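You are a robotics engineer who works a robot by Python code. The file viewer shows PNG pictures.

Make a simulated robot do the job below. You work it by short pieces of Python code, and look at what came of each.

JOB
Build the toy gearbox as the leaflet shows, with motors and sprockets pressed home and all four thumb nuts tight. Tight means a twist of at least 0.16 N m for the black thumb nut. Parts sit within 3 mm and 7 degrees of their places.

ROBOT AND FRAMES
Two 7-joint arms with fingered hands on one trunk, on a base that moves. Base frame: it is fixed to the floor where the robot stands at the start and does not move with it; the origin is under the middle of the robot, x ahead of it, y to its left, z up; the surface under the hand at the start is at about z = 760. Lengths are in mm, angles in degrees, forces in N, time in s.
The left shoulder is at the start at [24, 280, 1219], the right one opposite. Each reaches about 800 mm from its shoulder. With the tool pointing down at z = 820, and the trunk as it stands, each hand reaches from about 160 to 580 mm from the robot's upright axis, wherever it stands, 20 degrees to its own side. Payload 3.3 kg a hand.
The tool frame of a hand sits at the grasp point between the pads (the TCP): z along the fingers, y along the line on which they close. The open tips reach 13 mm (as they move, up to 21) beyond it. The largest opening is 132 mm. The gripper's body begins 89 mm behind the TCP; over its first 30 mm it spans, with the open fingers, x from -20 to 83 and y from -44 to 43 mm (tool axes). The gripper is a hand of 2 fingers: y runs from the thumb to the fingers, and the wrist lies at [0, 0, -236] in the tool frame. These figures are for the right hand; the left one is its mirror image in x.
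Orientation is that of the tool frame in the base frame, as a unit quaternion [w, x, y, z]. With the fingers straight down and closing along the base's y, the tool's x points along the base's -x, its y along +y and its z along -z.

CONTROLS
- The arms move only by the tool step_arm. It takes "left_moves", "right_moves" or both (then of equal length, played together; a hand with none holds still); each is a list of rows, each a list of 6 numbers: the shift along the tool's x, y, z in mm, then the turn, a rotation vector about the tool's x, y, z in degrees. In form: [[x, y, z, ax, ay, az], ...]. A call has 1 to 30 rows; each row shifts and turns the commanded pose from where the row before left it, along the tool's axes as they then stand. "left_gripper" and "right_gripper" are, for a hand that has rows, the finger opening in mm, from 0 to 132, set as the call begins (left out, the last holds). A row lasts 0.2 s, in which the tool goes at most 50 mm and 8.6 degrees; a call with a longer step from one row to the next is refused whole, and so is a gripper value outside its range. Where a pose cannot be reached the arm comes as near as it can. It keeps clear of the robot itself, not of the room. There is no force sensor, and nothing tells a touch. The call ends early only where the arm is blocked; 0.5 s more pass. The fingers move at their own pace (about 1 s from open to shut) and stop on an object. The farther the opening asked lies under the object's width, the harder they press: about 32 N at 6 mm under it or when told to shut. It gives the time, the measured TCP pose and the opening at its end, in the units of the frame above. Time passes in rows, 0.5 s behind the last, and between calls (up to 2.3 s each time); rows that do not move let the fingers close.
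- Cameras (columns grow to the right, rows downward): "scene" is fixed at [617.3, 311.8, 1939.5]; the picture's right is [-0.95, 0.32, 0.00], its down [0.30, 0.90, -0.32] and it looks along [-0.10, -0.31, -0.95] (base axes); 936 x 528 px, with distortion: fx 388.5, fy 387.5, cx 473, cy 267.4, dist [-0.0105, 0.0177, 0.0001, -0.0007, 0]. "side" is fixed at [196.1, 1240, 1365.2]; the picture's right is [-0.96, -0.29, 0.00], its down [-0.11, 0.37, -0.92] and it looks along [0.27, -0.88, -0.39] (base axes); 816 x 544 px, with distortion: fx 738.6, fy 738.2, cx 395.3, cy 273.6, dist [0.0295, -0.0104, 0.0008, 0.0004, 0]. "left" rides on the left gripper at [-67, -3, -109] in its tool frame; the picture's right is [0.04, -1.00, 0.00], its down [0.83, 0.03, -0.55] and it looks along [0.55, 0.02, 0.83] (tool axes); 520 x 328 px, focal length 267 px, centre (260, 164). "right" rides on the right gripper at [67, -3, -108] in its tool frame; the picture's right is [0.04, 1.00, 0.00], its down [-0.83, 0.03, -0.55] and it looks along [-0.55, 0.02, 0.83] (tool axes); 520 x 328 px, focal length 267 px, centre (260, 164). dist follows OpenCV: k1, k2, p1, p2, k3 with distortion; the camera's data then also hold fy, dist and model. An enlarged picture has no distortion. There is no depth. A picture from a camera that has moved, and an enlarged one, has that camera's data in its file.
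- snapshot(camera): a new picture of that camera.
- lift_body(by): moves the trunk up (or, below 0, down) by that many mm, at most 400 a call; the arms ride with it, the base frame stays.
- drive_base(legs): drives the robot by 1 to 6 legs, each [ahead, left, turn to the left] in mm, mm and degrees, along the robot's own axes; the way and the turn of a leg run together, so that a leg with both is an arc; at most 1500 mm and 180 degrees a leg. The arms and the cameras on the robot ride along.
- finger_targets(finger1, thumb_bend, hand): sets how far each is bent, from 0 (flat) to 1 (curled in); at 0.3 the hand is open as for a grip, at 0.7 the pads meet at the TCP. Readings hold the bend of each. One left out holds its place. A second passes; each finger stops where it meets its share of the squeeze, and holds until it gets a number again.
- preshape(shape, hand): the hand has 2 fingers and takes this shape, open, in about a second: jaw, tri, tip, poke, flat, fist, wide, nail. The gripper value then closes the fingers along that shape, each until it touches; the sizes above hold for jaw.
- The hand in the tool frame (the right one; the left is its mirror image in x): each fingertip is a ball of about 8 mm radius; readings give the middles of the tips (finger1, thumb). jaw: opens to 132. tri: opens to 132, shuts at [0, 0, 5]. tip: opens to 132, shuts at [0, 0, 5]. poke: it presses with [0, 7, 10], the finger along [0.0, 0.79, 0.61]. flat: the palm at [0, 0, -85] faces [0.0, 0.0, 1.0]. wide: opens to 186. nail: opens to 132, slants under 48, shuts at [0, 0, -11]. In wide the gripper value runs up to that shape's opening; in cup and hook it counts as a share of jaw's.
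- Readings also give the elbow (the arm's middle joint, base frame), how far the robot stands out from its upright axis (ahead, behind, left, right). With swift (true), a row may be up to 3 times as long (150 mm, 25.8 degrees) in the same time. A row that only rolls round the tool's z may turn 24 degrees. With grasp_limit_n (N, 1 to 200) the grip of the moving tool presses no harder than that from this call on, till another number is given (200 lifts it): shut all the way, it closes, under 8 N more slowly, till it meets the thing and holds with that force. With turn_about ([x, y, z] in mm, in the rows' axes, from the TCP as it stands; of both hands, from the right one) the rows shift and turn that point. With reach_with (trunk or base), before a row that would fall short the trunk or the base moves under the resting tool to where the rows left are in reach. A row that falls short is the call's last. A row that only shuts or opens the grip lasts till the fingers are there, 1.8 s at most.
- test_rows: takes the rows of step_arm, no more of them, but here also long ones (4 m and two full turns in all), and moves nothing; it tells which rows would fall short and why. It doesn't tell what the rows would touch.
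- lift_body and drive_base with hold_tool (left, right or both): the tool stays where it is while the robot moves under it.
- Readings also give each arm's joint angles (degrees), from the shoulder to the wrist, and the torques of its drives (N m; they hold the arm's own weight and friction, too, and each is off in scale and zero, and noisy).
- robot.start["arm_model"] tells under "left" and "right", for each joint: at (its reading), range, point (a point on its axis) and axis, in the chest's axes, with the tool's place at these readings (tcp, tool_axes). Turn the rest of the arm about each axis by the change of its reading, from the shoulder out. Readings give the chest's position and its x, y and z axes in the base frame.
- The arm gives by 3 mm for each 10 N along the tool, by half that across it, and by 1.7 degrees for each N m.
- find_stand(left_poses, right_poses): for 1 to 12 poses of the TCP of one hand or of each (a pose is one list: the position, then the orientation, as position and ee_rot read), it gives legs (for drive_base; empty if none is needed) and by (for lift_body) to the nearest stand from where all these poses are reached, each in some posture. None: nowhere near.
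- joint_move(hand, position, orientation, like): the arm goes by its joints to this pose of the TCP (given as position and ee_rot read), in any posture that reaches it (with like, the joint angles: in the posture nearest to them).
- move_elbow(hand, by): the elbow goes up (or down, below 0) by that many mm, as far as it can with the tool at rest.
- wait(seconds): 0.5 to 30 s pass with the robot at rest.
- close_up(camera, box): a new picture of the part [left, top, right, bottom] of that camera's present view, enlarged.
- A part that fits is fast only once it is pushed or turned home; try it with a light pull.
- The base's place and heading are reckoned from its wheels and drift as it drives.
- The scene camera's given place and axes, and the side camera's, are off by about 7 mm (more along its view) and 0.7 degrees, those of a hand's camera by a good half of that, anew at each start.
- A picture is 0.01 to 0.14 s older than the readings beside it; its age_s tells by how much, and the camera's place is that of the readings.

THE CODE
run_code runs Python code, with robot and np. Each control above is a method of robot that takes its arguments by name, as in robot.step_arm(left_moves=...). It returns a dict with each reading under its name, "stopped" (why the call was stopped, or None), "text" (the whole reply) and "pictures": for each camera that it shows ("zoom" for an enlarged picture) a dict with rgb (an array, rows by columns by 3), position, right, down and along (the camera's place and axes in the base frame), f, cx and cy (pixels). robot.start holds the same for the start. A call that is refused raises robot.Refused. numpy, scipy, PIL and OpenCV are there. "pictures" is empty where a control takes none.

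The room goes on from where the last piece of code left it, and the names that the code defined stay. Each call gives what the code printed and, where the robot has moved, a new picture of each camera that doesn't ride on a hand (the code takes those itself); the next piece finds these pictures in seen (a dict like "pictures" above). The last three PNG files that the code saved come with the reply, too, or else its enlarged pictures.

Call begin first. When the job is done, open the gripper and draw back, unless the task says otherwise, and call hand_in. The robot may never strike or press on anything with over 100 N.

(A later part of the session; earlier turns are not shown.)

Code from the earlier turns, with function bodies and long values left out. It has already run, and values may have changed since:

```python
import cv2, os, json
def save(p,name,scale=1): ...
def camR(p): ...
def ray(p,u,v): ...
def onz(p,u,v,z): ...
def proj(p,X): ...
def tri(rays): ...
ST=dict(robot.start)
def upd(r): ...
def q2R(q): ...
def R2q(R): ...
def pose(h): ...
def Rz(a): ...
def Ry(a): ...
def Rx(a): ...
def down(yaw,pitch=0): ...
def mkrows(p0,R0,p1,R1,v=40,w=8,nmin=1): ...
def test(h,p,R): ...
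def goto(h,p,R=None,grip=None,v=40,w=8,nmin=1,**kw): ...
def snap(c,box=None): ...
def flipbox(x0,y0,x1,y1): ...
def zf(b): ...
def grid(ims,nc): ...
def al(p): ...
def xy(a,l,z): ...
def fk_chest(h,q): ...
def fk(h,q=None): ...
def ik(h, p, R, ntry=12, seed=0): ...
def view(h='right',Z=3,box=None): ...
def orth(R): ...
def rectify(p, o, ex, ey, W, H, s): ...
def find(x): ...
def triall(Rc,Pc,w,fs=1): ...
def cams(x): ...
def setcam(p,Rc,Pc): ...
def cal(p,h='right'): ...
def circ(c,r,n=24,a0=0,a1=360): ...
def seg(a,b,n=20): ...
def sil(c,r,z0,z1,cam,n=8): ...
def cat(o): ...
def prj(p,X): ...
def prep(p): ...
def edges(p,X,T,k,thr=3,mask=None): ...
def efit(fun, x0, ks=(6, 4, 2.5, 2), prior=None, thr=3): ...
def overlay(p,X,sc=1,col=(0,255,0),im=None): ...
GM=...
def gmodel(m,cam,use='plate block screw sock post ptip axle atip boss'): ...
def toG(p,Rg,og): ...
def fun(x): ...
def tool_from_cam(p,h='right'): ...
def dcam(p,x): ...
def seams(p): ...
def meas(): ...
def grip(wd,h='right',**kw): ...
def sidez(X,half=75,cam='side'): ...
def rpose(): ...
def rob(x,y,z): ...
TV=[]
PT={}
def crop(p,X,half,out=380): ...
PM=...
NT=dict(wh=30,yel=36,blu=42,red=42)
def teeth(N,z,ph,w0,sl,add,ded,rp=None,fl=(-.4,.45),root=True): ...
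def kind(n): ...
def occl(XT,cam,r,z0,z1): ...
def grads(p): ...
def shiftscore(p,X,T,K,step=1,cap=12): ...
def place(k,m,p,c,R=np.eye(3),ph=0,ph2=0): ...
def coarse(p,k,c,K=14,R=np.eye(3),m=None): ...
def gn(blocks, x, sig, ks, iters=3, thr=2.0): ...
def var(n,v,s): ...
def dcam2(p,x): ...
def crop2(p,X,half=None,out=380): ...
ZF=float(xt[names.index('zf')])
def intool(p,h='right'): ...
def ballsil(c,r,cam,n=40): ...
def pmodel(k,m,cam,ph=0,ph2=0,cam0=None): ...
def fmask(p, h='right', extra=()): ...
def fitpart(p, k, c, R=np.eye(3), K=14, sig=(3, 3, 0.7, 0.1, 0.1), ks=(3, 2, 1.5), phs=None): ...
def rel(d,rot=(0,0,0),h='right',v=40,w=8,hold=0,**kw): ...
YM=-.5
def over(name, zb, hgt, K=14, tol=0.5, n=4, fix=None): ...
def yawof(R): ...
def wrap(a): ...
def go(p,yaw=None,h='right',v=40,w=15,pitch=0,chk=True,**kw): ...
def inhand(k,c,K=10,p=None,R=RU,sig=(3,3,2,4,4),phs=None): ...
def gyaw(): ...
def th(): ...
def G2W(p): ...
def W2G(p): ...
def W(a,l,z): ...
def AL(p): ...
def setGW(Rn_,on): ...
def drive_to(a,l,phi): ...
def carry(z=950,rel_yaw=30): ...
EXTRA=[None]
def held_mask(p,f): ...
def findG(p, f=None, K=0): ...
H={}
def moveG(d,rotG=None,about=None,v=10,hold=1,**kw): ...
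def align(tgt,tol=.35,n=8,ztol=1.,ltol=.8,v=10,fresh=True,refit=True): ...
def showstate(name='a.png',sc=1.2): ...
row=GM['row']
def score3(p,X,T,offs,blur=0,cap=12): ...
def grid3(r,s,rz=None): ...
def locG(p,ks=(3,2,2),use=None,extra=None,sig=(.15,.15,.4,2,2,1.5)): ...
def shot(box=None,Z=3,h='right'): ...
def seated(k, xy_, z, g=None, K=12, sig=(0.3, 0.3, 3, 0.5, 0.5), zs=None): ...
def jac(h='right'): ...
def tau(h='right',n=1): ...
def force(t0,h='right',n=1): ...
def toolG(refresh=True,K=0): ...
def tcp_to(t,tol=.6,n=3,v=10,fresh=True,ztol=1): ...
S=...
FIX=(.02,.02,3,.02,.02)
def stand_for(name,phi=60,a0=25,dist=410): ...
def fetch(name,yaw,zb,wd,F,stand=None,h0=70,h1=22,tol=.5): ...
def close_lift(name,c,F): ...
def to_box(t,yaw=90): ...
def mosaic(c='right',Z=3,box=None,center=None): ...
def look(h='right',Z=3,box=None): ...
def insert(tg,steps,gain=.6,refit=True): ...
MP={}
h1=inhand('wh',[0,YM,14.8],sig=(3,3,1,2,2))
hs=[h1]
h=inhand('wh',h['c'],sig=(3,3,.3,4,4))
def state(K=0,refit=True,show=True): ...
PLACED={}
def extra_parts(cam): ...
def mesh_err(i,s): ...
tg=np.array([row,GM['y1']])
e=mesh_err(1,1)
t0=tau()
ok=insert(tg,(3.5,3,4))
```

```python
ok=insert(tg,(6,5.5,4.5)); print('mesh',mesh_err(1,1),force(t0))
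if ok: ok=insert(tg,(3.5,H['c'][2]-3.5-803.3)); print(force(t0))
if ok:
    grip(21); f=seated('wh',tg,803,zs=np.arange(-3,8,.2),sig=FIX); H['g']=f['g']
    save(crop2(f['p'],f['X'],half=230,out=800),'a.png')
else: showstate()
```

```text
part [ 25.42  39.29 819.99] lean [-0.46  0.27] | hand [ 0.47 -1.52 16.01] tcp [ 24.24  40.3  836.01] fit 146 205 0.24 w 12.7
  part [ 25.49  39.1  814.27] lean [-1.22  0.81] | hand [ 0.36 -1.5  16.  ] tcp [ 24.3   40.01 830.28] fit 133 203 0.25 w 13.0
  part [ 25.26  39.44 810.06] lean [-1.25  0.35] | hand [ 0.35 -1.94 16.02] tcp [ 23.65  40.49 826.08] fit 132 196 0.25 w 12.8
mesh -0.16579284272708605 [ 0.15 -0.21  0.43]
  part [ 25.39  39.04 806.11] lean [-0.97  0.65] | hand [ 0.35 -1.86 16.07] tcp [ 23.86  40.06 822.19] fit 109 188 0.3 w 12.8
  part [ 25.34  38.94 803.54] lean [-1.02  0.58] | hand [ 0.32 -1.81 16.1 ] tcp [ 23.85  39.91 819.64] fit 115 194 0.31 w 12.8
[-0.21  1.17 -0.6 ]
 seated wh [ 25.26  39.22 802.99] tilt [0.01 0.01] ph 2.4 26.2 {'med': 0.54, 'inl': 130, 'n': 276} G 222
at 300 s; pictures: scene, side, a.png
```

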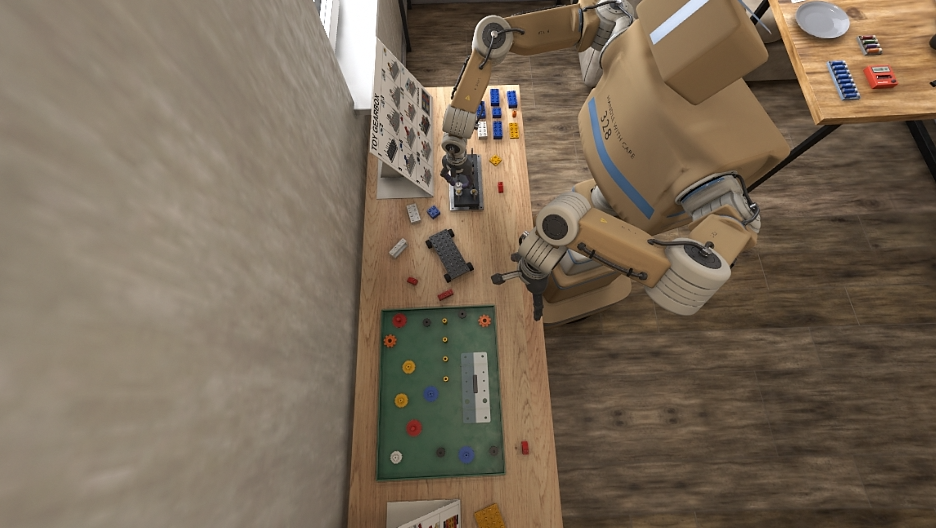

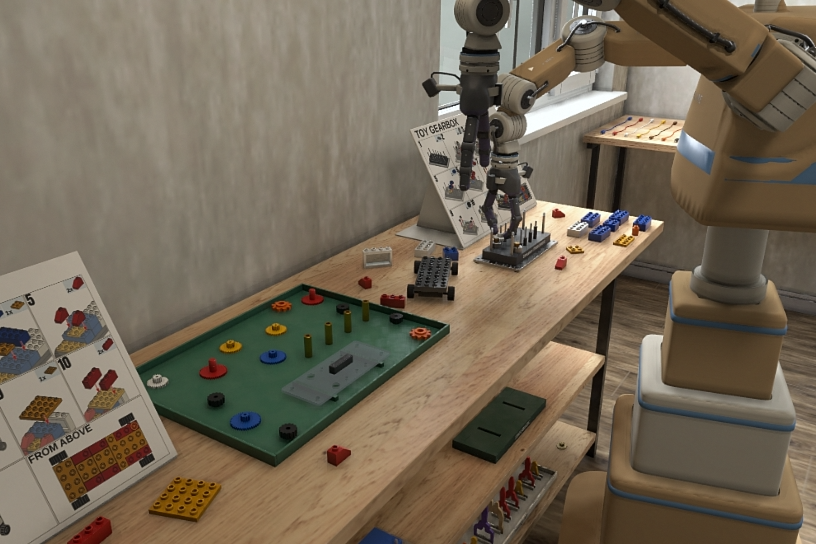

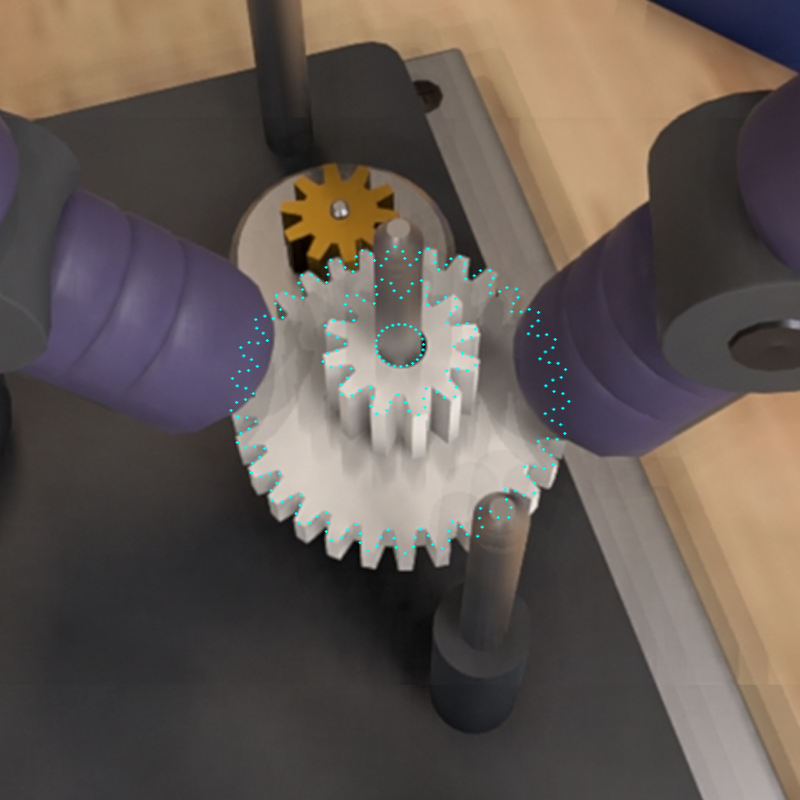

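```python
rel([0,0,-50],v=12)
def record(i,s,k,z):
    g=findG(shot()); H['g']=g; f=seated(k,[s*row,GM['y%d'%i]],z,g=g,zs=np.arange(-3,8,.2),sig=(.05,.05,3,.3,.3)); PLACED[(i,s)]=dict(k=k,c=f['c'],ph=f['ph'],ph2=f['ph2']); return f
f=record(1,1,'wh',803); save(crop2(f['p'],f['X'],half=200,out=600),'a.png')
print('leaflet2',[al(onz(S,u,v,760)) for u,v in[(387,502),(461,500)]], al(onz(TV[0],1560-885,984-185,760)), al(onz(TV[0],1560-1190,984-192,760)))
print('lamp',al(onz(TV[0],1560-58,984-190,0)))
for n in['wh2','yel2','red1','spr2']:
    for phi,a0 in[(60,30),(70,30),(78,30)]:
        st=stand_for(n,phi,a0); a,l,_=AL(PT[n]); d=Rz(-phi)@[a-st[0],l-st[1],0]; out=[]
        for z in(781,860):
            b=ik('right',np.array([d[0]-9+.023*(z-1218)*1,d[1],z-1218]),Ry(1.35)@down(90-phi),ntry=1); out.append(b[0] if b else None)
        print(n,phi,np.round(st),d[:2],out)
```

```text
seated wh [ 25.36  39.1  803.25] tilt [0.3  0.26] ph 2.0 25.6 {'med': 0.25, 'inl': 235, 'n': 276} G 259
Traceback (most recent call last):
  File "code50", line 6, in <module>
    print('leaflet2',[al(onz(S,u,v,760)) for u,v in[(387,502),(461,500)]], al(onz(TV[0],1560-885,984-185,760)), al(onz(TV[0],1560-1190,984-192,760)))
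                         ~~~^^^^^^^^^^^
  File "code3", line 13, in onz
    o,d=ray(p,u,v); return o+d*(z-o[2])/d[2]
        ~~~^^^^^^^
  File "code3", line 6, in ray
    f=p['f']; fy=p.get('fy',f)
      ~^^^^^
IndexError: only integers, slices (`:`), ellipsis (`...`), numpy.newaxis (`None`) and integer or boolean arrays are valid indices
at 301 s; pictures: scene, side, a.png
```

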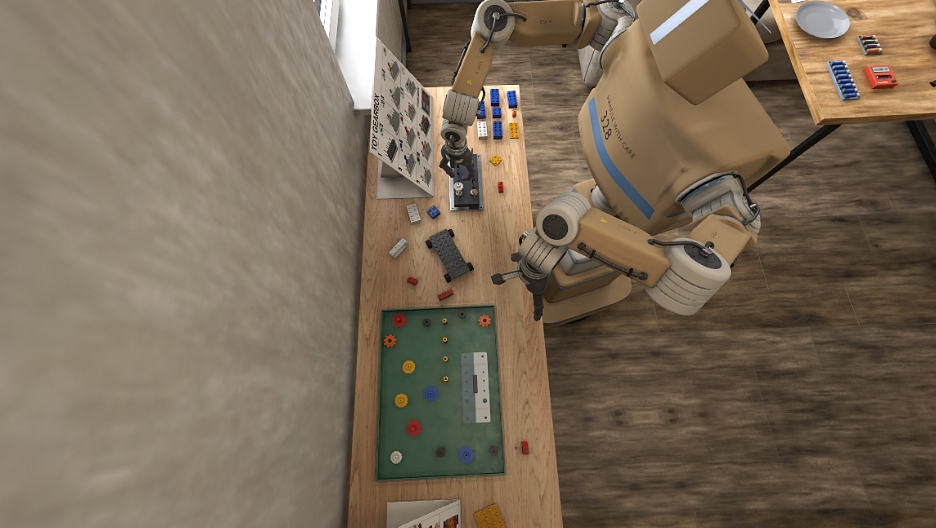

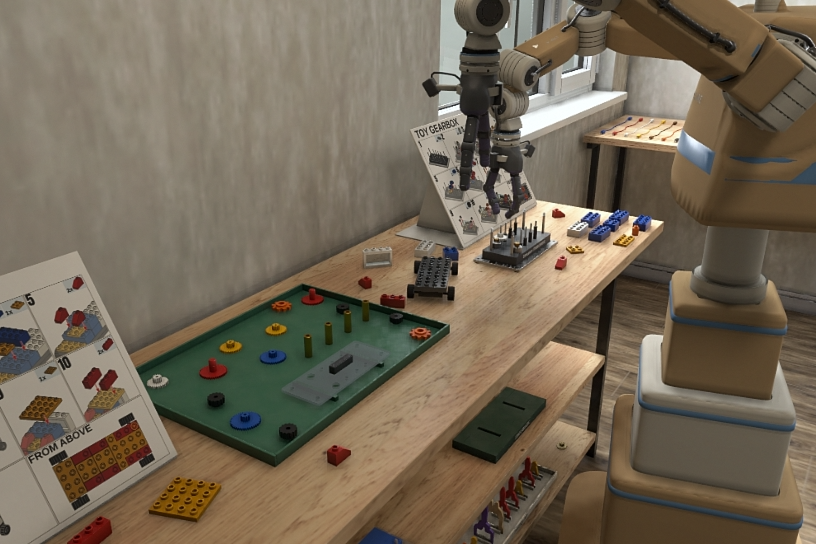

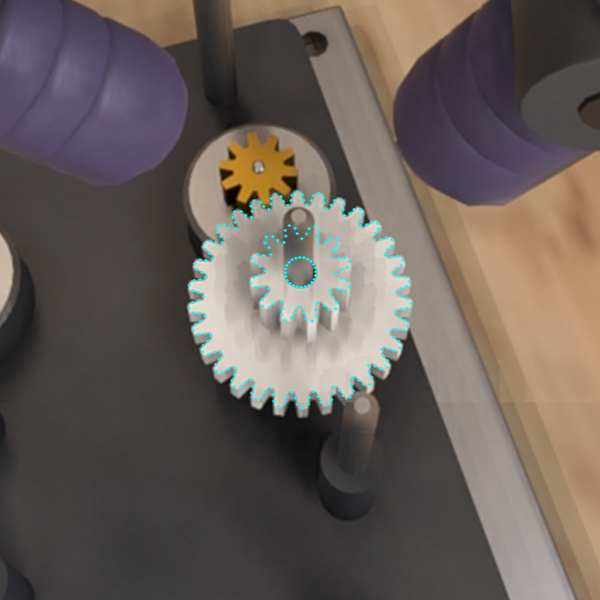

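```python
SC=robot.start['pictures']['scene']
print('leaflet2',[al(onz(SC,u,v,760)) for u,v in[(387,502),(461,500)]], al(onz(TV[0],1560-885,984-185,760)), al(onz(TV[0],1560-1190,984-192,760)))
print('lamp',al(onz(TV[0],1560-58,984-190,0)))
for n in['wh2','yel2','red1','spr2']:
    for phi,a0 in[(60,30),(70,30),(78,30)]:
        st=stand_for(n,phi,a0); a,l,_=AL(PT[n]); d=Rz(-phi)@[a-st[0],l-st[1],0]; out=[]
        for z in(781,860):
            b=ik('right',np.array([d[0]-9+.023*(z-1218)*1,d[1],z-1218]),Ry(1.35)@down(90-phi),ntry=1); out.append((b[0][0],np.round(b[0][1])) if b else None)
        print(n,phi,np.round(st),d[:2],out)
```

```text
leaflet2 [array([738.57, 725.14, 760.  ]), array([541.8 , 727.29, 760.  ])] [539.79 726.31 760.  ] [689.06 727.64 760.  ]
lamp [-1020.24  1707.17     0.  ]
wh2 60 [ 30. 613.  60.] [ 340.41 -584.63] [(20.4, array([  75.,   66., -105.,   63.,  -64.,    7.,  -31.])), (11.5, array([  99.,   70., -119.,   72.,  -73.,    9.,  -27.]))]
wh2 70 [ 30. 568.  70.] [ 276.47 -619.3 ] [(21.5, array([ 67.,  78., -96.,  70., -62.,   5., -26.])), (7.4, array([  96.,   83., -112.,   77.,  -77.,    4.,  -25.]))]
wh2 78 [ 30. 529.  78.] [ 225.02 -643.8 ] [(24.5, array([ 49.,  86., -82.,  74., -59.,   5., -22.])), (12.3, array([ 12.,  94., -33.,  82., -72.,   7., -21.]))]
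yel2 60 [ 30. 464.  60.] [ 334.97 -575.2 ] [(20.4, array([  75.,   67., -104.,   67.,  -64.,    5.,  -28.])), (11.1, array([ 100.,   71., -119.,   76.,  -73.,    8.,  -24.]))]
yel2 70 [ 30. 419.  70.] [ 272.75 -609.06] [(21.6, array([ 66.,  79., -95.,  74., -62.,   3., -24.])), (6.9, array([  95.,   84., -110.,   82.,  -77.,    3.,  -22.]))]
yel2 78 [ 30. 377.  78.] [ 226.22 -632.4 ] [(24.6, array([ 48.,  86., -80.,  77., -59.,   4., -20.])), (12.8, array([ 15.,  95., -36.,  86., -71.,   6., -18.]))]
red1 60 [ 30. 235.  60.] [ 340.48 -584.75] [(20.4, array([  75.,   66., -105.,   62.,  -64.,    7.,  -31.])), (11.5, array([  99.,   70., -119.,   72.,  -73.,    9.,  -27.]))]
red1 70 [ 30. 190.  70.] [ 276.52 -619.43] [(21.5, array([ 67.,  78., -96.,  70., -62.,   5., -26.])), (7.4, array([  96.,   83., -112.,   77.,  -77.,    4.,  -25.]))]
red1 78 [ 30. 151.  78.] [ 225.05 -643.93] [(24.5, array([ 49.,  86., -82.,  74., -59.,   5., -22.])), (10.9, array([ 19.,  93., -38.,  81., -73.,   6., -21.]))]
spr2 60 [ 30. 296.  60.] [ 353.19 -606.77] [(20.2, array([  75.,   60., -107.,   49.,  -64.,   13.,  -38.])), (12.1, array([  97.,   65., -120.,   60.,  -72.,   14.,  -34.]))]
spr2 70 [ 30. 251.  70.] [ 285.22 -643.32] [(21.4, array([  69.,   74., -100.,   59.,  -63.,   10.,  -32.])), (8.9, array([  97.,   79., -116.,   67.,  -75.,    8.,  -31.]))]
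spr2 78 [ 30. 212.  78.] [ 230.33 -668.8 ] [(23.6, array([ 57.,  82., -90.,  63., -60.,  10., -29.])), (6.1, array([ 78.,  88., -93.,  69., -78.,   4., -31.]))]
at 301 s; pictures: none, as the robot has not moved
```

```python
def fetch(name,yaw,zb,wd,F,stand=None,h0=70,h1=18,tol=.5,two=False):
    k=kind(name)
    if stand!='here':
        st=stand or stand_for(name,60,28); carry()
        if two:
            drive_to(st[0],st[1]-220,st[2]); go(PT[name]+W(0,-220,0)-W(0,0,0)+[0,0,105],th()+yaw)
        drive_to(*st)
    grip(max(wd,44),grasp_limit_n=F); hh=max(h0,75-zb)
    go(PT[name]+[0,0,zb+hh+5],th()+yaw); print(ST['right_joint angles'])
    old=PT[name].copy(); f,d=over(name,zb,hh,K=60,tol=3,n=1); print(' shift',PT[name]-old)
    grip(wd); rel(d+[0,0,hh-h1],v=15); f,d=over(name,zb,h1,tol=1.3,n=2)
    rel(d*.7+[0,0,h1],v=8,hold=1); f,d=over(name,zb,0,tol=tol); H['pre']=f
    return np.array([d[0],d[1]+YM,5+zb+d[2]])
def close_try(name,c,F,show=True):
    k=kind(name); t0=tau(); grip(0,grasp_limit_n=F); print(ST['right_grip_width'],ST['right_fingertips'],force(t0))
    hs=[inhand(k,[c[0],YM,c[2]],K=14,sig=(3,3,1,2,2))]
    rel([0,0,-4],v=2,hold=3); hs.append(inhand(k,hs[0]['c'],K=22,sig=(3,3,2,4,4)))
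    ok=np.linalg.norm(hs[1]['c']-hs[0]['c'])<1.5 and hs[1]['info']['inl']>.6*hs[0]['info']['inl']
    if ok:
        rel([0,0,-10],v=5,hold=4); hs.append(inhand(k,hs[1]['c'],sig=(3,3,1,4,4)))
        ok=np.linalg.norm(hs[2]['c']-hs[1]['c'])<.8 and hs[2]['info']['inl']>.6*hs[0]['info']['inl']
    H['f']=hs[-1]; save(grid([crop2(h['p'],h['X'],half=170,out=480) for h in hs],3),'a.png'); print('held',ok); return ok
c=fetch('wh2',90,10.2,21,6,stand=stand_for('wh2',65,30),two=True,tol=.55)
ok=close_try('wh2',c,6)
```

```text
stand [ 24.77 379.04] 65.0
stand [ 33.2  592.94] 65.0
[110.4, 75.3, -133.4, 79.0, -66.4, 9.1, -21.3]
 over wh2 70 [-1.04 -3.12 -0.88] {'med': 0.17, 'inl': 252, 'n': 276} 766.0
 over wh2 70 [0.28 0.07 0.07] {'med': 0.17, 'inl': 249, 'n': 276} 766.0
 shift [ 1.08 -0.65  0.  ]
 over wh2 18 [-0.56  0.08  0.91] {'med': 0.25, 'inl': 217, 'n': 276} 765.4
 over wh2 0 [-0.77  0.18  0.77] {'med': 0.3, 'inl': 173, 'n': 276} 764.8
 over wh2 0 [ 0.47  0.4  -0.03] {'med': 0.28, 'inl': 173, 'n': 276} 764.1
11.5 [[0.6, 15.4, 6.5], [0.5, -13.0, 5.7]] [-0.95 -0.16  4.78]
 inhand wh [ 0.5  -0.54 16.  ] lean [0.17 0.13] {'med': 0.26, 'inl': 133, 'n': 276} w 11.5 ph 2.7
 inhand wh [ 0.33 -1.3  16.11] lean [0.23 0.86] {'med': 0.29, 'inl': 125, 'n': 276} w 12.0 ph 2.6
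 inhand wh [ 0.29 -1.29 16.22] lean [0.1 0.8] {'med': 0.26, 'inl': 124, 'n': 276} w 12.0 ph 2.6
held True
at 324 s; pictures: scene, side, a.png
```

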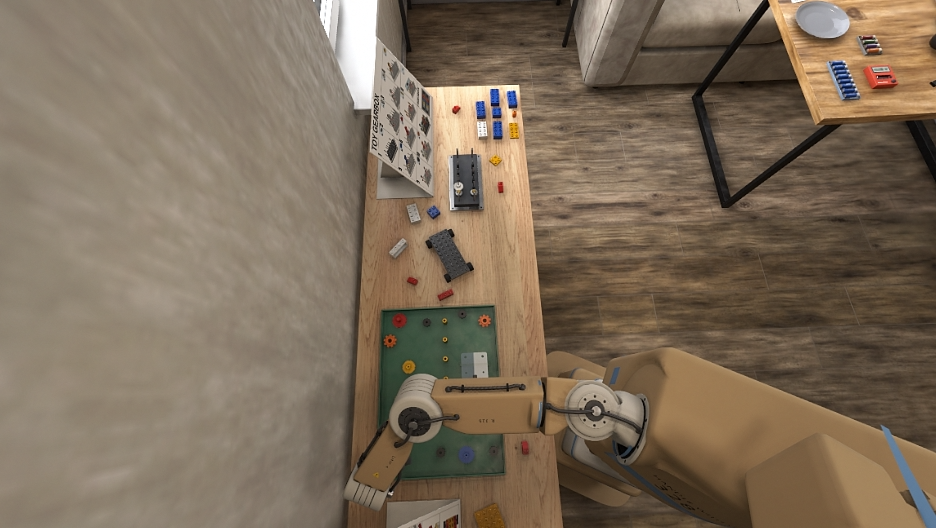

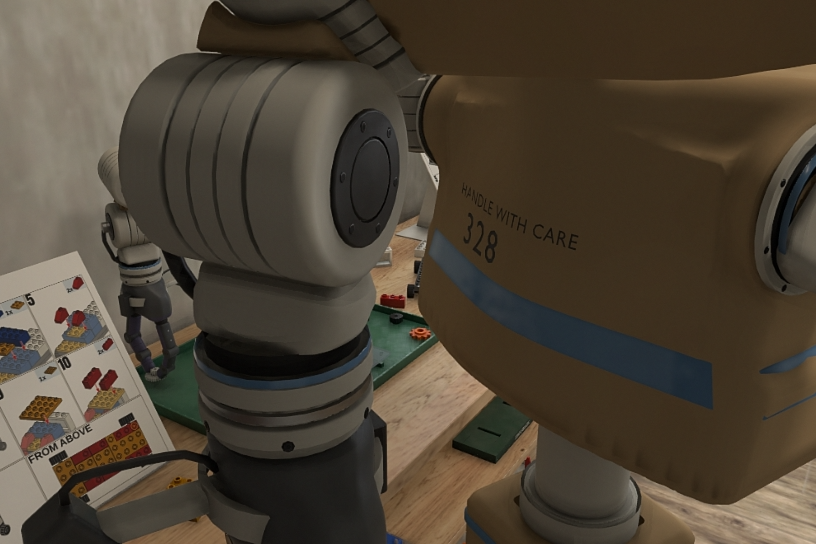

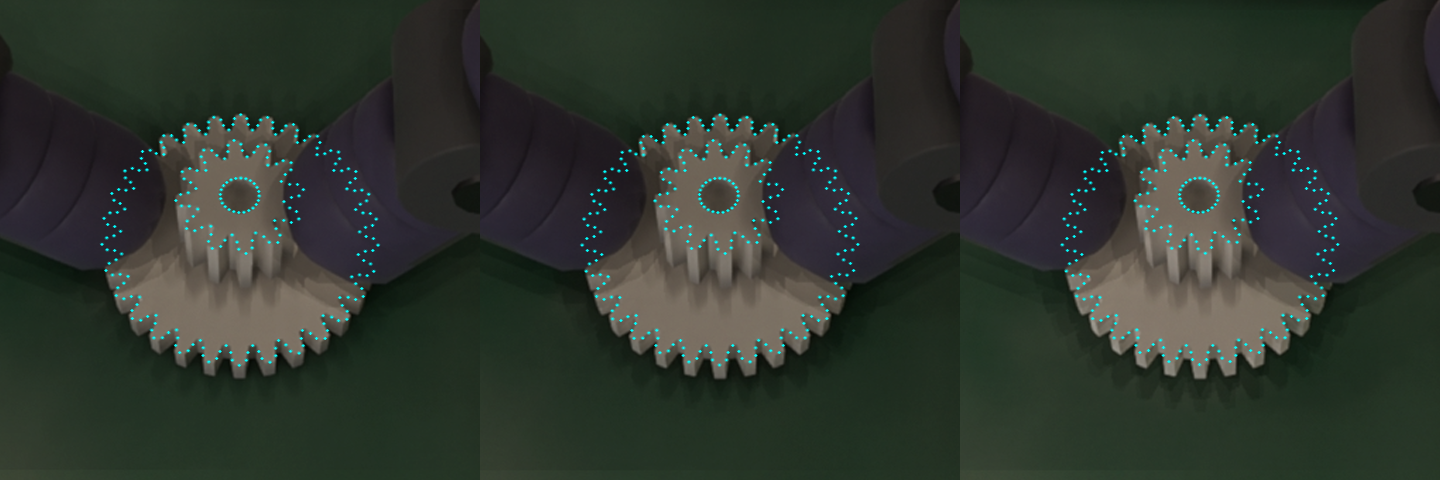

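```python
def back_off_two():
    p=pose('right')[0]; go([p[0],p[1],870],v=20); o,hd=rpose(); a=AL(o); drive_to(a[0],a[1]-220,hd-th())
def put_gear(i,s,yaw=90,zrel=None,seat=None):
    tg=np.array([s*row,GM['y%d'%i]]); k=H['f']['k']; ztip=GM['zA4'] if i==4 else GM['zA']
    go(G2W([*tg,pose('right')[0][2]]),gyaw()+yaw); state()
    align([*tg,ztip+12],tol=1.5,ztol=2,fresh=False); e=mesh_err(i,s); print('mesh',e); moveG([0,0,0],[0,0,e])
    align([*tg,ztip+2],tol=.35,ztol=.9); print('mesh',mesh_err(i,s))
    t0=tau(); ok=insert(tg,(H['c'][2]-ztip+1.8,3)); print(force(t0))
    if not ok: showstate(); return False
    while ok and H['c'][2]>zrel+.9:
        dz=H['c'][2]-zrel; lim=7 if H['c'][2]>seat+14 else 3.5; ok=insert(tg,(dz/np.ceil(dz/lim),)); Fv=force(t0)
        if Fv[2]>5: print('force',Fv); ok=False
    print('mesh',mesh_err(i,s),force(t0))
    if not ok: showstate()
    return ok
def release(i,s,k,seat,wd=21):
    grip(wd); rel([0,0,-12],v=6); rel([0,0,-36],v=12); f=record(i,s,k,seat); save(crop2(f['p'],f['X'],half=230,out=700),'a.png'); return f
back_off_two(); to_box([-row,GM['y1']])
if put_gear(1,-1,90,803.6,803): f=release(1,-1,'wh',803)
```

```text
stand [ 33.38 370.99] 64.7
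stand [  26.21 -114.17] 16.4
 G search [-4.27  1.56  0.  ] 0 363
  part [ -8.69  29.17 889.87] lean [-1.27 -0.12] | hand [-0.06 -1.58 16.21] tcp [-10.27  29.05 906.08] fit 142 198 0.17 w 11.9
  part [-24.92  37.55 889.02] lean [-1.04  0.51] | hand [-0.09 -1.54 16.17] tcp [-26.45  37.65 905.19] fit 99 175 0.26 w 11.9
  part [-23.44  39.24 847.02] lean [-0.31 -0.15] | hand [-0.06 -1.59 16.13] tcp [-24.74  39.15 863.18] fit 145 171 0.19 w 11.9
  part [-25.72  38.93 846.75] lean [-0.35 -0.16] | hand [-0.03 -1.59 16.08] tcp [-27.04  38.87 862.85] fit 143 172 0.21 w 11.9
mesh 5.9663638969170165
  part [-25.92  38.64 846.97] lean [-0.18 -0.1 ] | hand [-0.01 -1.6  16.05] tcp [-27.18  38.48 863.05] fit 134 161 0.23 w 11.9
  part [-24.54  40.61 836.96] lean [-0.18 -0.16] | hand [ 0.   -1.61 16.03] tcp [-25.81  40.45 853.02] fit 139 176 0.36 w 11.9
  part [-24.49  39.25 837.7 ] lean [-0.25 -0.13] | hand [ 0.01 -1.6  16.02] tcp [-25.77  39.1  853.75] fit 138 172 0.24 w 11.9
  part [-25.36  38.69 836.28] lean [-0.24 -0.12] | hand [ 0.02 -1.61 16.02] tcp [-26.64  38.55 852.32] fit 139 172 0.32 w 11.9
  part [-25.21  39.31 836.9 ] lean [-0.21 -0.13] | hand [ 0.02 -1.61 16.01] tcp [-26.48  39.17 852.93] fit 139 171 0.37 w 11.9
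mesh 0.02232639706903683
  part [-25.17  39.31 832.63] lean [0.55 0.15] | hand [ 0.09 -1.42 15.97] tcp [-26.27  39.27 848.63] fit 100 175 0.31 w 11.9
  part [-25.29  39.42 830.36] lean [-0.04 -0.06] | hand [ 0.02 -1.86 16.01] tcp [-26.83  39.26 846.4 ] fit 147 178 0.27 w 11.9
[ 0.3  -0.87  1.02]
  part [-25.16  39.48 822.69] lean [ 0.09 -0.09] | hand [-0.01 -2.08 16.04] tcp [-26.9   39.27 838.76] fit 152 174 0.3 w 11.9
  part [-25.18  39.5  817.14] lean [ 0.14 -0.12] | hand [-0.01 -2.09 16.1 ] tcp [-26.94  39.29 833.27] fit 139 171 0.32 w 11.9
  part [-25.27  39.48 809.53] lean [ 0.17 -0.25] | hand [ 0.02 -2.15 16.05] tcp [-27.09  39.29 825.62] fit 129 159 0.29 w 11.9
  part [-25.15  39.49 807.54] lean [ 0.13 -0.14] | hand [ 0.04 -2.07 16.06] tcp [-26.88  39.33 823.64] fit 114 170 0.33 w 11.9
  part [-24.88  39.31 805.13] lean [-0.15  0.1 ] | hand [ 0.08 -2.13 16.05] tcp [-26.68  39.16 821.21] fit 107 172 0.28 w 11.8
  part [-25.48  39.08 803.84] lean [ 0.01 -0.06] | hand [ 0.05 -2.16 16.03] tcp [-27.33  38.9  819.9 ] fit 115 163 0.28 w 11.8
mesh -0.03863139783393876 [ 1.84  0.59 -0.44]
 seated wh [-25.37  39.15 803.42] tilt [ 0.25 -0.19] ph 1.0 12.6 {'med': 0.22, 'inl': 224, 'n': 276} G 223
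at 353 s; pictures: scene, side, a.png
```

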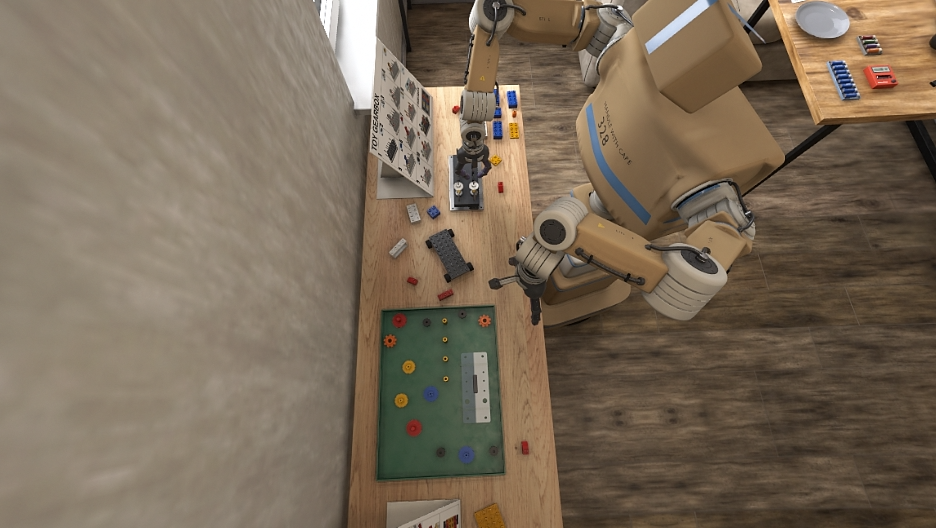

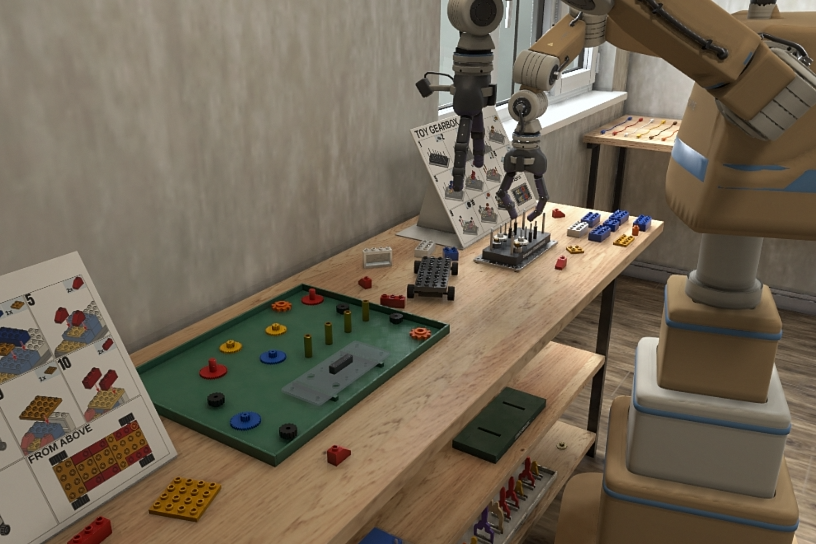

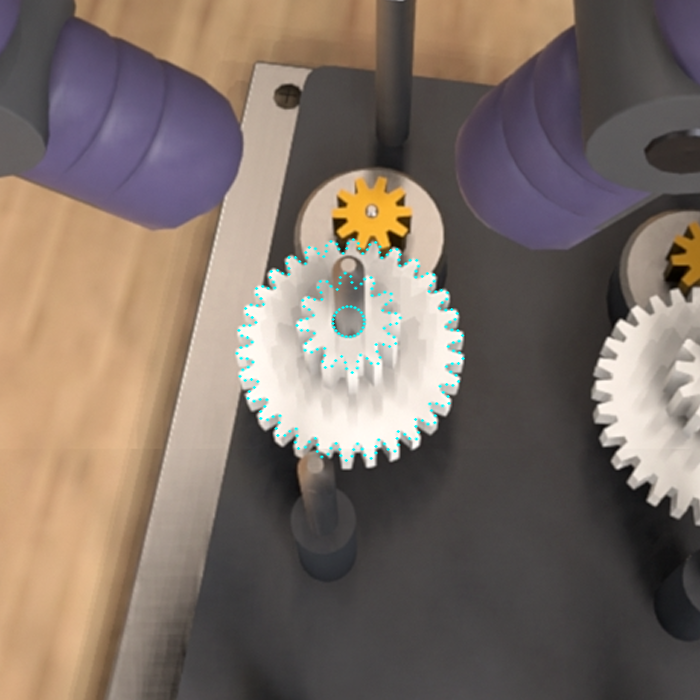

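```python
c=fetch('yel1',90,13.5,18,6,tol=.6)
def feel(name,Fmax=3,n=5,st=1.2):
    t0=tau(n=2); d=np.zeros(3)
    for i in range(n):
        rel([d[0]*.5,d[1]*.5,st],hold=1); f,d=over(name,0,0,n=0); Fv=force(t0); print('  ball over floor',round(d[2],2),Fv,ST['right_fingertips'])
        if Fv[2]>Fmax: break
    return np.array([d[0],d[1]+YM,5+d[2]])
c=feel('yel1'); ok=close_try('yel1',c,6)
```

```text
stand [ 29.28 373.61] 58.7
[110.2, 69.7, -131.0, 84.6, -67.5, 8.5, -17.0]
 over yel1 70 [ 2.53  0.04 -1.93] {'med': 0.11, 'inl': 308, 'n': 312} 766.4
 shift [ 1.11 -0.6   0.  ]
 over yel1 18 [-0.67  0.17  1.41] {'med': 0.17, 'inl': 243, 'n': 312} 765.7
 over yel1 18 [-0.29  0.52  0.74] {'med': 0.16, 'inl': 241, 'n': 312} 765.3
 over yel1 0 [-0.28 -0.38  1.06] {'med': 0.23, 'inl': 206, 'n': 312} 766.7
 over yel1 0 [0.16 0.05 0.09] {'med': 0.26, 'inl': 209, 'n': 312} 764.8
 over yel1 0 [-0.42  0.4  12.61] {'med': 0.23, 'inl': 205, 'n': 312} 765.5
  ball over floor 12.61 [ 0.17 -0.19 -0.07] [[0.2, 16.8, 4.7], [0.1, -16.7, 5.0]]
 over yel1 0 [-0.02  0.3  11.66] {'med': 0.24, 'inl': 209, 'n': 312} 765.2
  ball over floor 11.66 [-1.52 -0.88  5.91] [[0.2, 16.8, 4.7], [0.1, -16.7, 5.0]]
10.0 [[1.1, 13.4, 4.8], [0.6, -14.6, 4.9]] [ 2.75  0.92 -3.72]
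 inhand yel [ 0.17  0.63 16.87] lean [0.2  0.14] {'med': 0.22, 'inl': 172, 'n': 312} w 10.0 ph 8.9
 inhand yel [ 0.15  1.25 17.14] lean [ 0.45 -0.75] {'med': 0.29, 'inl': 161, 'n': 312} w 9.9 ph 9.4
 inhand yel [ 0.1   1.28 17.24] lean [ 0.42 -0.83] {'med': 0.25, 'inl': 162, 'n': 312} w 9.9 ph 9.4
held True
at 374 s; pictures: scene, side, a.png
```

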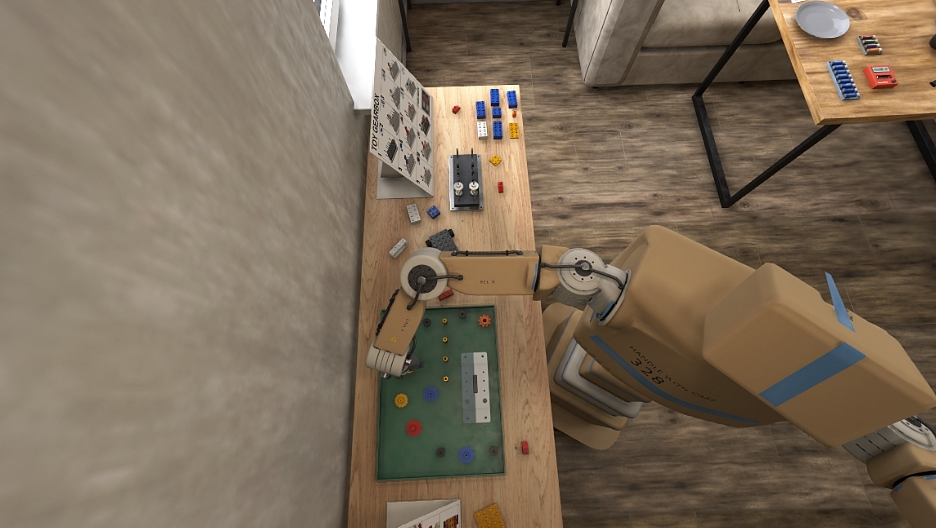

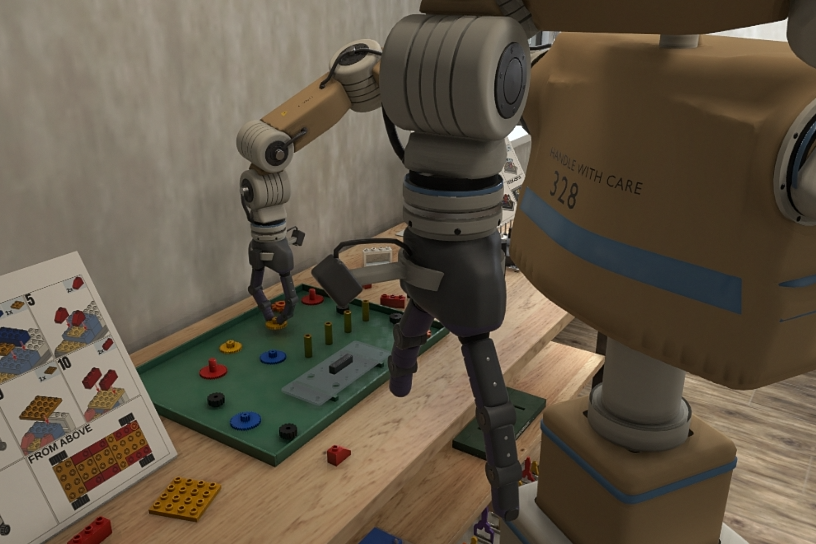

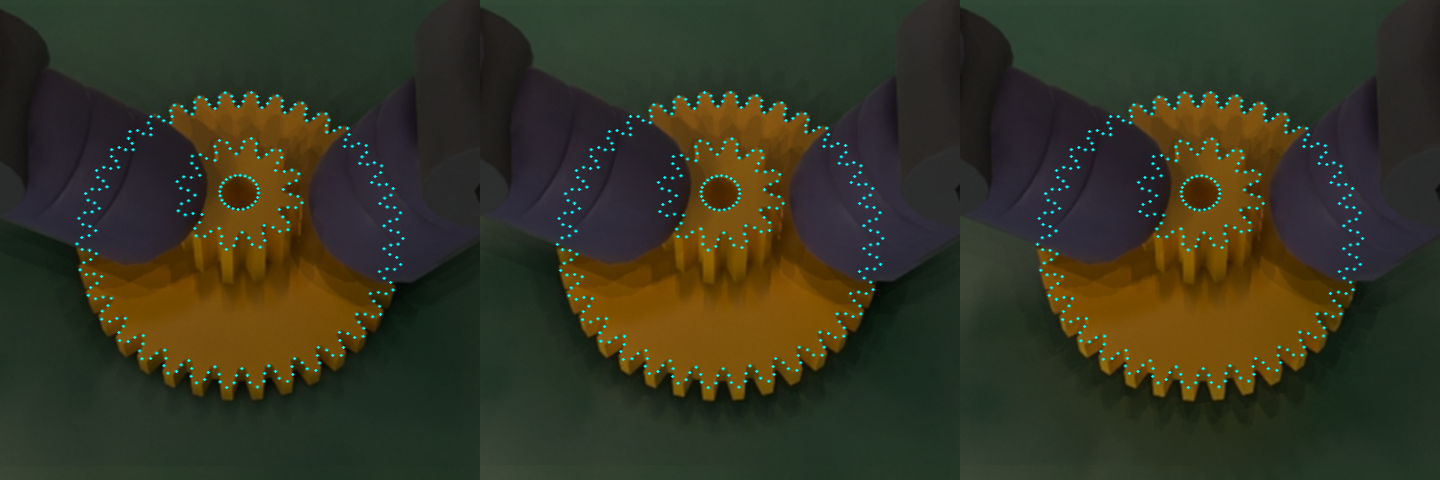

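```python
def settle(sec=8):
    a=H['f']; upd(robot.wait(seconds=sec)); b=inhand(a['k'],a['c'],sig=(3,3,1,4,4)); H['f']=b
    ok=np.linalg.norm(b['c']-a['c'])<.35 and b['info']['inl']>.7*a['info']['inl']; print('stable',ok); return ok
if settle():
    rel([0,0,-50],v=15); to_box([-row,GM['y2']]); showstate(sc=.8)
```

```text
inhand yel [ 0.09  1.28 17.25] lean [ 0.38 -0.84] {'med': 0.24, 'inl': 164, 'n': 312} w 9.9 ph 9.4
stable True
stand [  34.31 -107.3 ] 15.5
 G search [ 1.22 -5.74  0.  ] 0 358
  part [-14.17  18.58 888.4 ] lean [-0.09 -0.7 ] | hand [ 1.03  0.09 17.25] tcp [-14.    19.63 905.64] fit 11 190 0.19 w 0.2
at 393 s; pictures: scene, side, a.png
```

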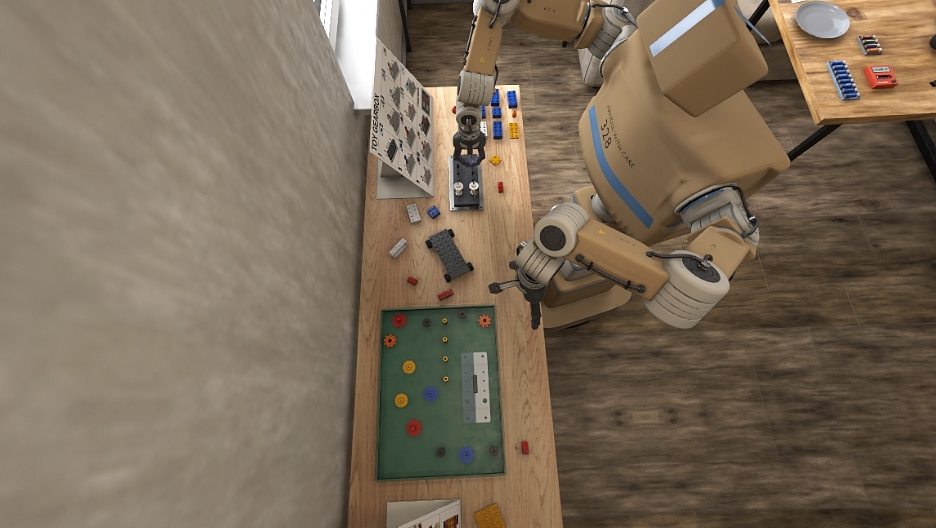

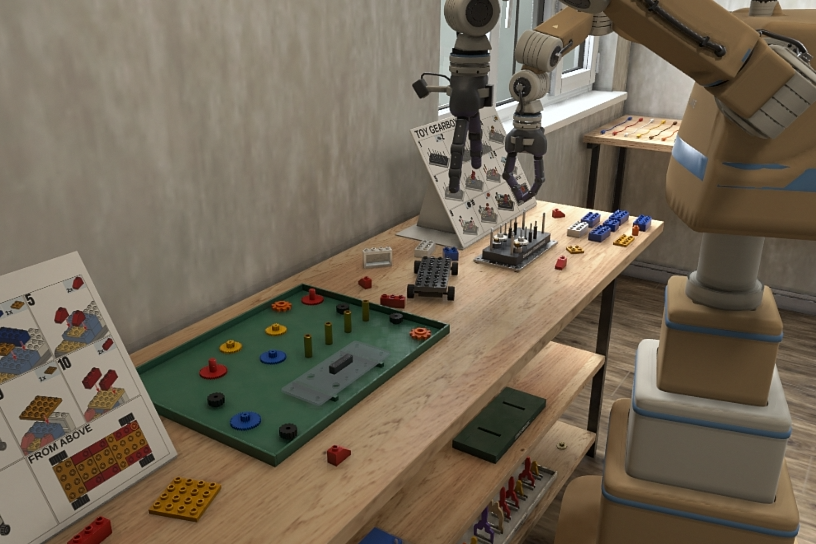

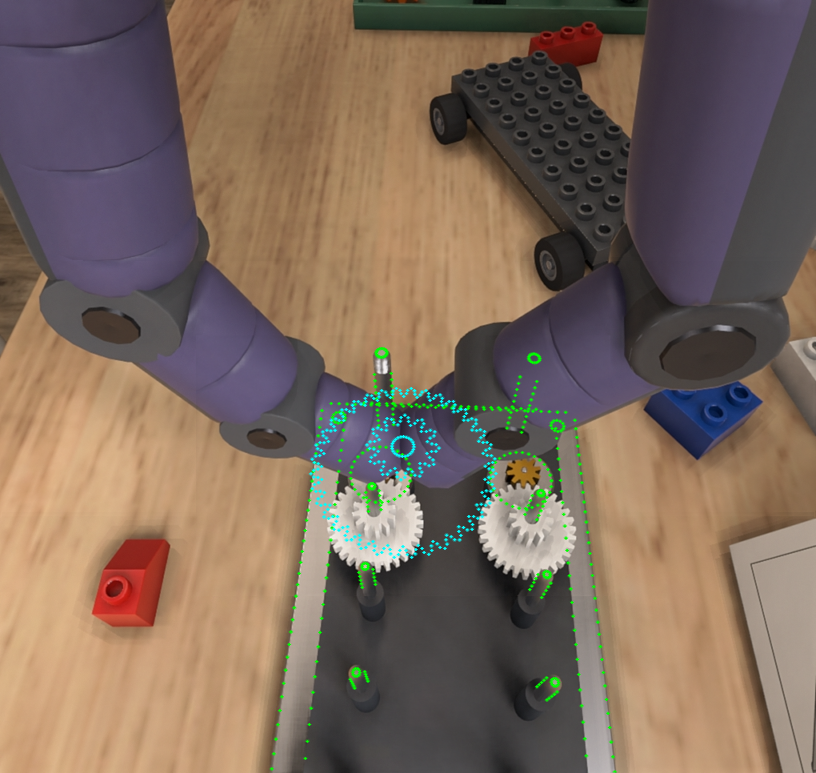

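```python
def fmask(p,h='right',extra=()):
    Hh,Wd=p['rgb'].shape[:2]; m=np.full((Hh,Wd),255,np.uint8); cam=p['position']
    def blob(a,ra,b,rb):
        U=np.vstack([prj(p,ballsil(np.array(c,float),r,cam,20)[0]) for c,r in((a,ra),(b,rb))])
        cv2.fillConvexPoly(m,cv2.convexHull(np.clip(U,-9000,9000).astype(np.int32)),0)
    for c in ST[h+'_fingertips']:
        s=np.sign(c[1]); k=abs(c[1])
        if ST[h+'_shape']=='nail' and c[2]<-4:
            c=np.array([0,c[1],c[2]]); k1=c+[0,s*21,-10]; k2=np.array([0,s*(.45*k+46),-48])
        else:
            c=np.array([0,c[1],5.]); k1=c+[0,s*max(17-.3*k,-5),-20]; k2=np.array([0,s*(.45*k+36),-45])
        blob(c,9.3,k1,10); blob(k1,14,k2,14); blob(k2,16,[0,s*27,-80],12)
    return m
grip(44); carry(); drive_to(*stand_for('yel1',60,28))
go(PT['yel1']+[0,0,85],th()+0)
f,d=over('yel1',0,80,K=60,tol=3,n=1)
upd(robot.preshape(shape='nail',hand='right'))
for wd in(48,44,40,34,28,24):
    grip(wd,grasp_limit_n=5); upd(robot.wait(seconds=.5)); print(wd,ST['right_grip_width'],ST['right_fingertips'])
grip(46); p=shot(); im=p['rgb'].copy(); im[p['mask']==0]//=2; save(im[::-1,::-1],'a.png',.8)
```

```text
stand [ 21.08 367.36] 60.3
 over yel1 80 [ 0.34  0.95 -0.44] {'med': 0.13, 'inl': 310, 'n': 312} 765.9
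48 49.0 [[-0.1, 31.9, -10.0], [-0.6, -32.8, -10.6]]
44 41.9 [[-0.2, 29.7, -10.9], [-0.1, -29.7, -11.7]]
40 39.4 [[0.0, 27.7, -10.2], [0.6, -28.8, -11.4]]
34 34.3 [[0.4, 25.2, -11.0], [0.7, -26.4, -11.3]]
28 26.8 [[0.3, 21.9, -10.6], [0.3, -21.3, -10.5]]
24 23.5 [[-0.8, 19.6, -10.1], [0.3, -19.7, -10.0]]
at 416 s; pictures: scene, side, a.png
```

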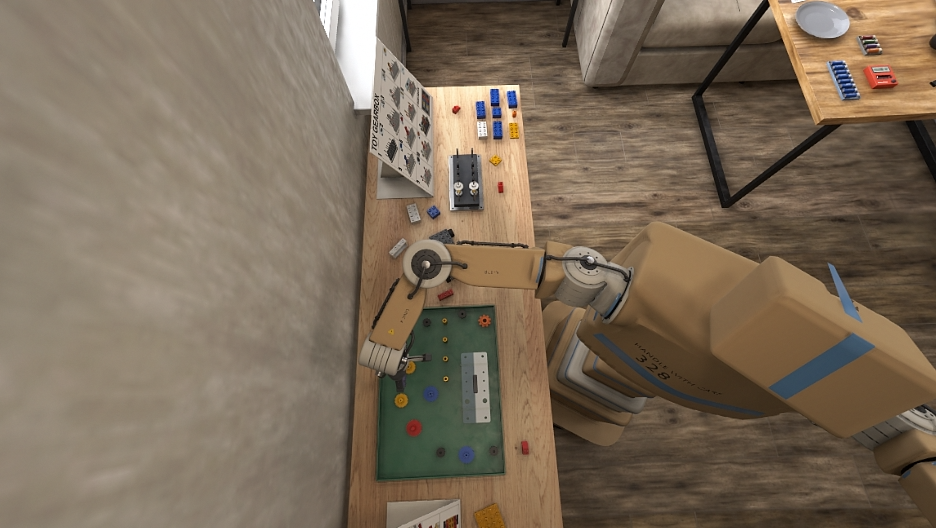

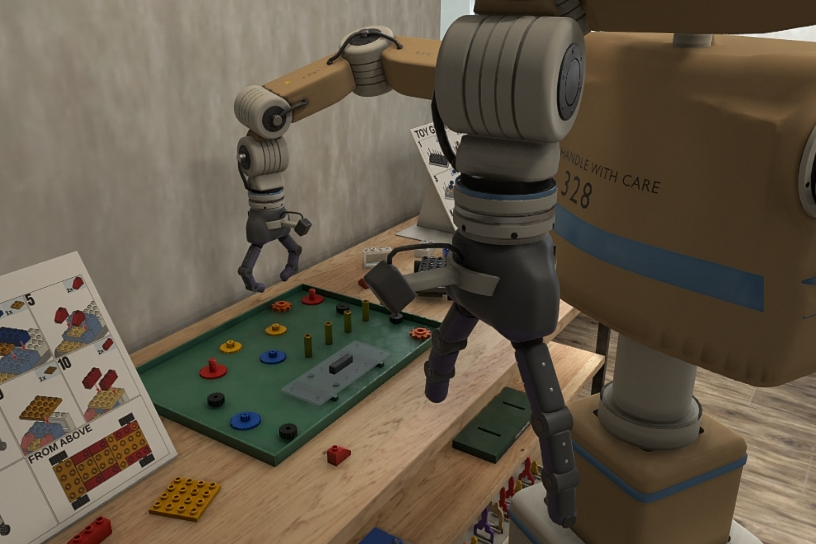

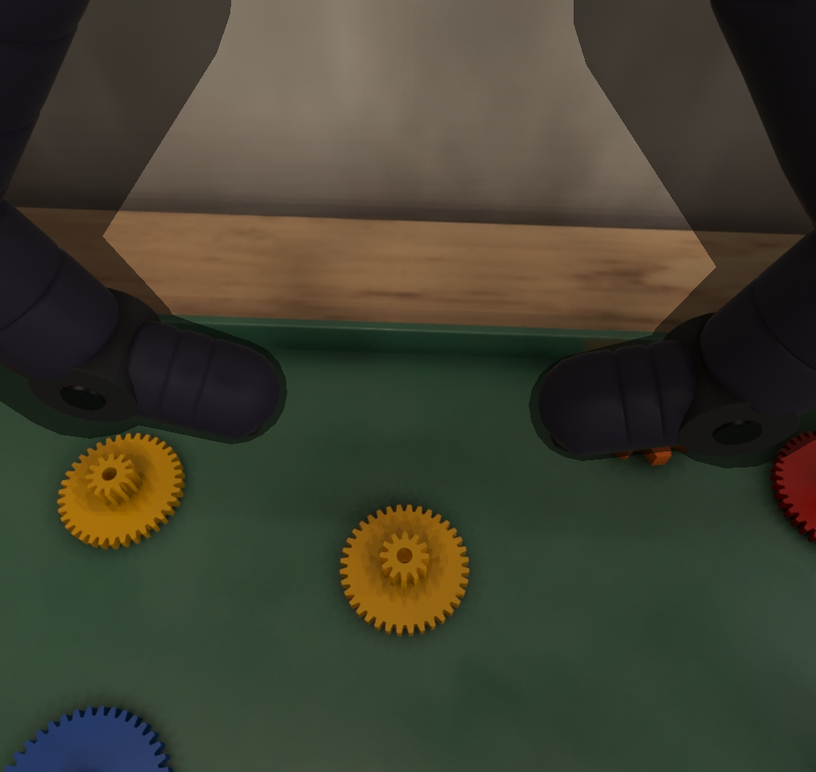

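```python
def BZ(): return -10.7 if ST['right_shape']=='nail' else 5.
def over(name,zb,hgt,K=14,tol=.5,n=4,fix=None,quiet=False):
    k=kind(name)
    for i in range(n+1):
        p=shot(); f=fitpart(p,k,PT[name],K=K,sig=(3,3,1.5,.1,.1)); K=14
        tp,tR=tool_from_cam(p); PT[name]=np.r_[f['c'][:2],ZF]
        d=tR.T@(f['c']+[0,0,zb+hgt]-tp)-[0,YM,BZ()]
        if not quiet: print(' over',name,hgt,d,f['info']['inl'],round(f['c'][2],1))
        if (np.abs(d[:2]).max()<tol and abs(d[2])<max(.7,tol)) or i==n: break
        assert np.linalg.norm(d)<30
        rel(d*(1 if np.linalg.norm(d)>1.5 else .7),v=10,hold=1)
    return f,d
def feel(name,Fmax=3,n=6,st=1.2):
    t0=tau(n=2); d=np.zeros(3)
    for i in range(n):
        rel([d[0]*.5,d[1]*.5,st],hold=1); f,d=over(name,0,0,n=0,quiet=True); Fv=force(t0); print('  ball over floor',d,Fv,ST['right_fingertips'])
        if Fv[2]>Fmax: break
    return np.array([d[0],d[1]+YM,BZ()+d[2]])
f,d=over('yel1',0,25,n=0); rel(d,v=15); f,d=over('yel1',0,25,tol=1,n=2)
rel(d*.7+[0,0,13.5],v=6,hold=1); f,d=over('yel1',0,11.5,tol=.6,n=3)
c=feel('yel1',4); ok=close_try('yel1',c,5)
```

```text
over yel1 25 [ 0.68  0.56 70.28] 308 766.0
 over yel1 25 [ 0.04  0.15 -0.08] 296 766.7
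 over yel1 11.5 [-0.31  0.55  0.1 ] 290 764.4
  ball over floor [ 0.16  0.36 10.61] [-0.95 -0.39  2.56] [[0.2, 31.1, -10.0], [-0.1, -31.4, -10.6]]
  ball over floor [-0.57 -0.18  9.58] [-0.78 -0.7   2.29] [[0.2, 31.1, -10.0], [-0.1, -31.4, -10.6]]
  ball over floor [ 0.02 -0.35  8.03] [-0.71 -0.41  1.79] [[0.2, 31.1, -10.0], [-0.1, -31.4, -10.6]]
  ball over floor [ 0.25 -1.04  7.09] [-0.66 -0.28  1.9 ] [[0.2, 31.1, -10.0], [-0.1, -31.4, -10.6]]
  ball over floor [-0.3   0.21  6.72] [-0.42  0.04  3.95] [[0.2, 31.1, -10.0], [-0.1, -31.4, -10.6]]
  ball over floor [-0.25 -0.06  6.47] [-1.38 -1.05  8.96] [[-0.6, 30.7, -10.8], [-0.1, -31.4, -10.6]]
36.2 [[-0.2, 24.3, -12.2], [-0.6, -23.8, -12.1]] [ 0.43  0.79 -2.29]
 inhand yel [-0.07  0.17 -4.65] lean [ 0.27 -0.11] {'med': 0.25, 'inl': 238, 'n': 312} w 36.2 ph 8.4
 inhand yel [ 0.04 -1.31 -2.19] lean [0.14 0.38] {'med': 0.27, 'inl': 236, 'n': 312} w 28.6 ph 8.1
held False
at 424 s; pictures: scene, side, a.png
```

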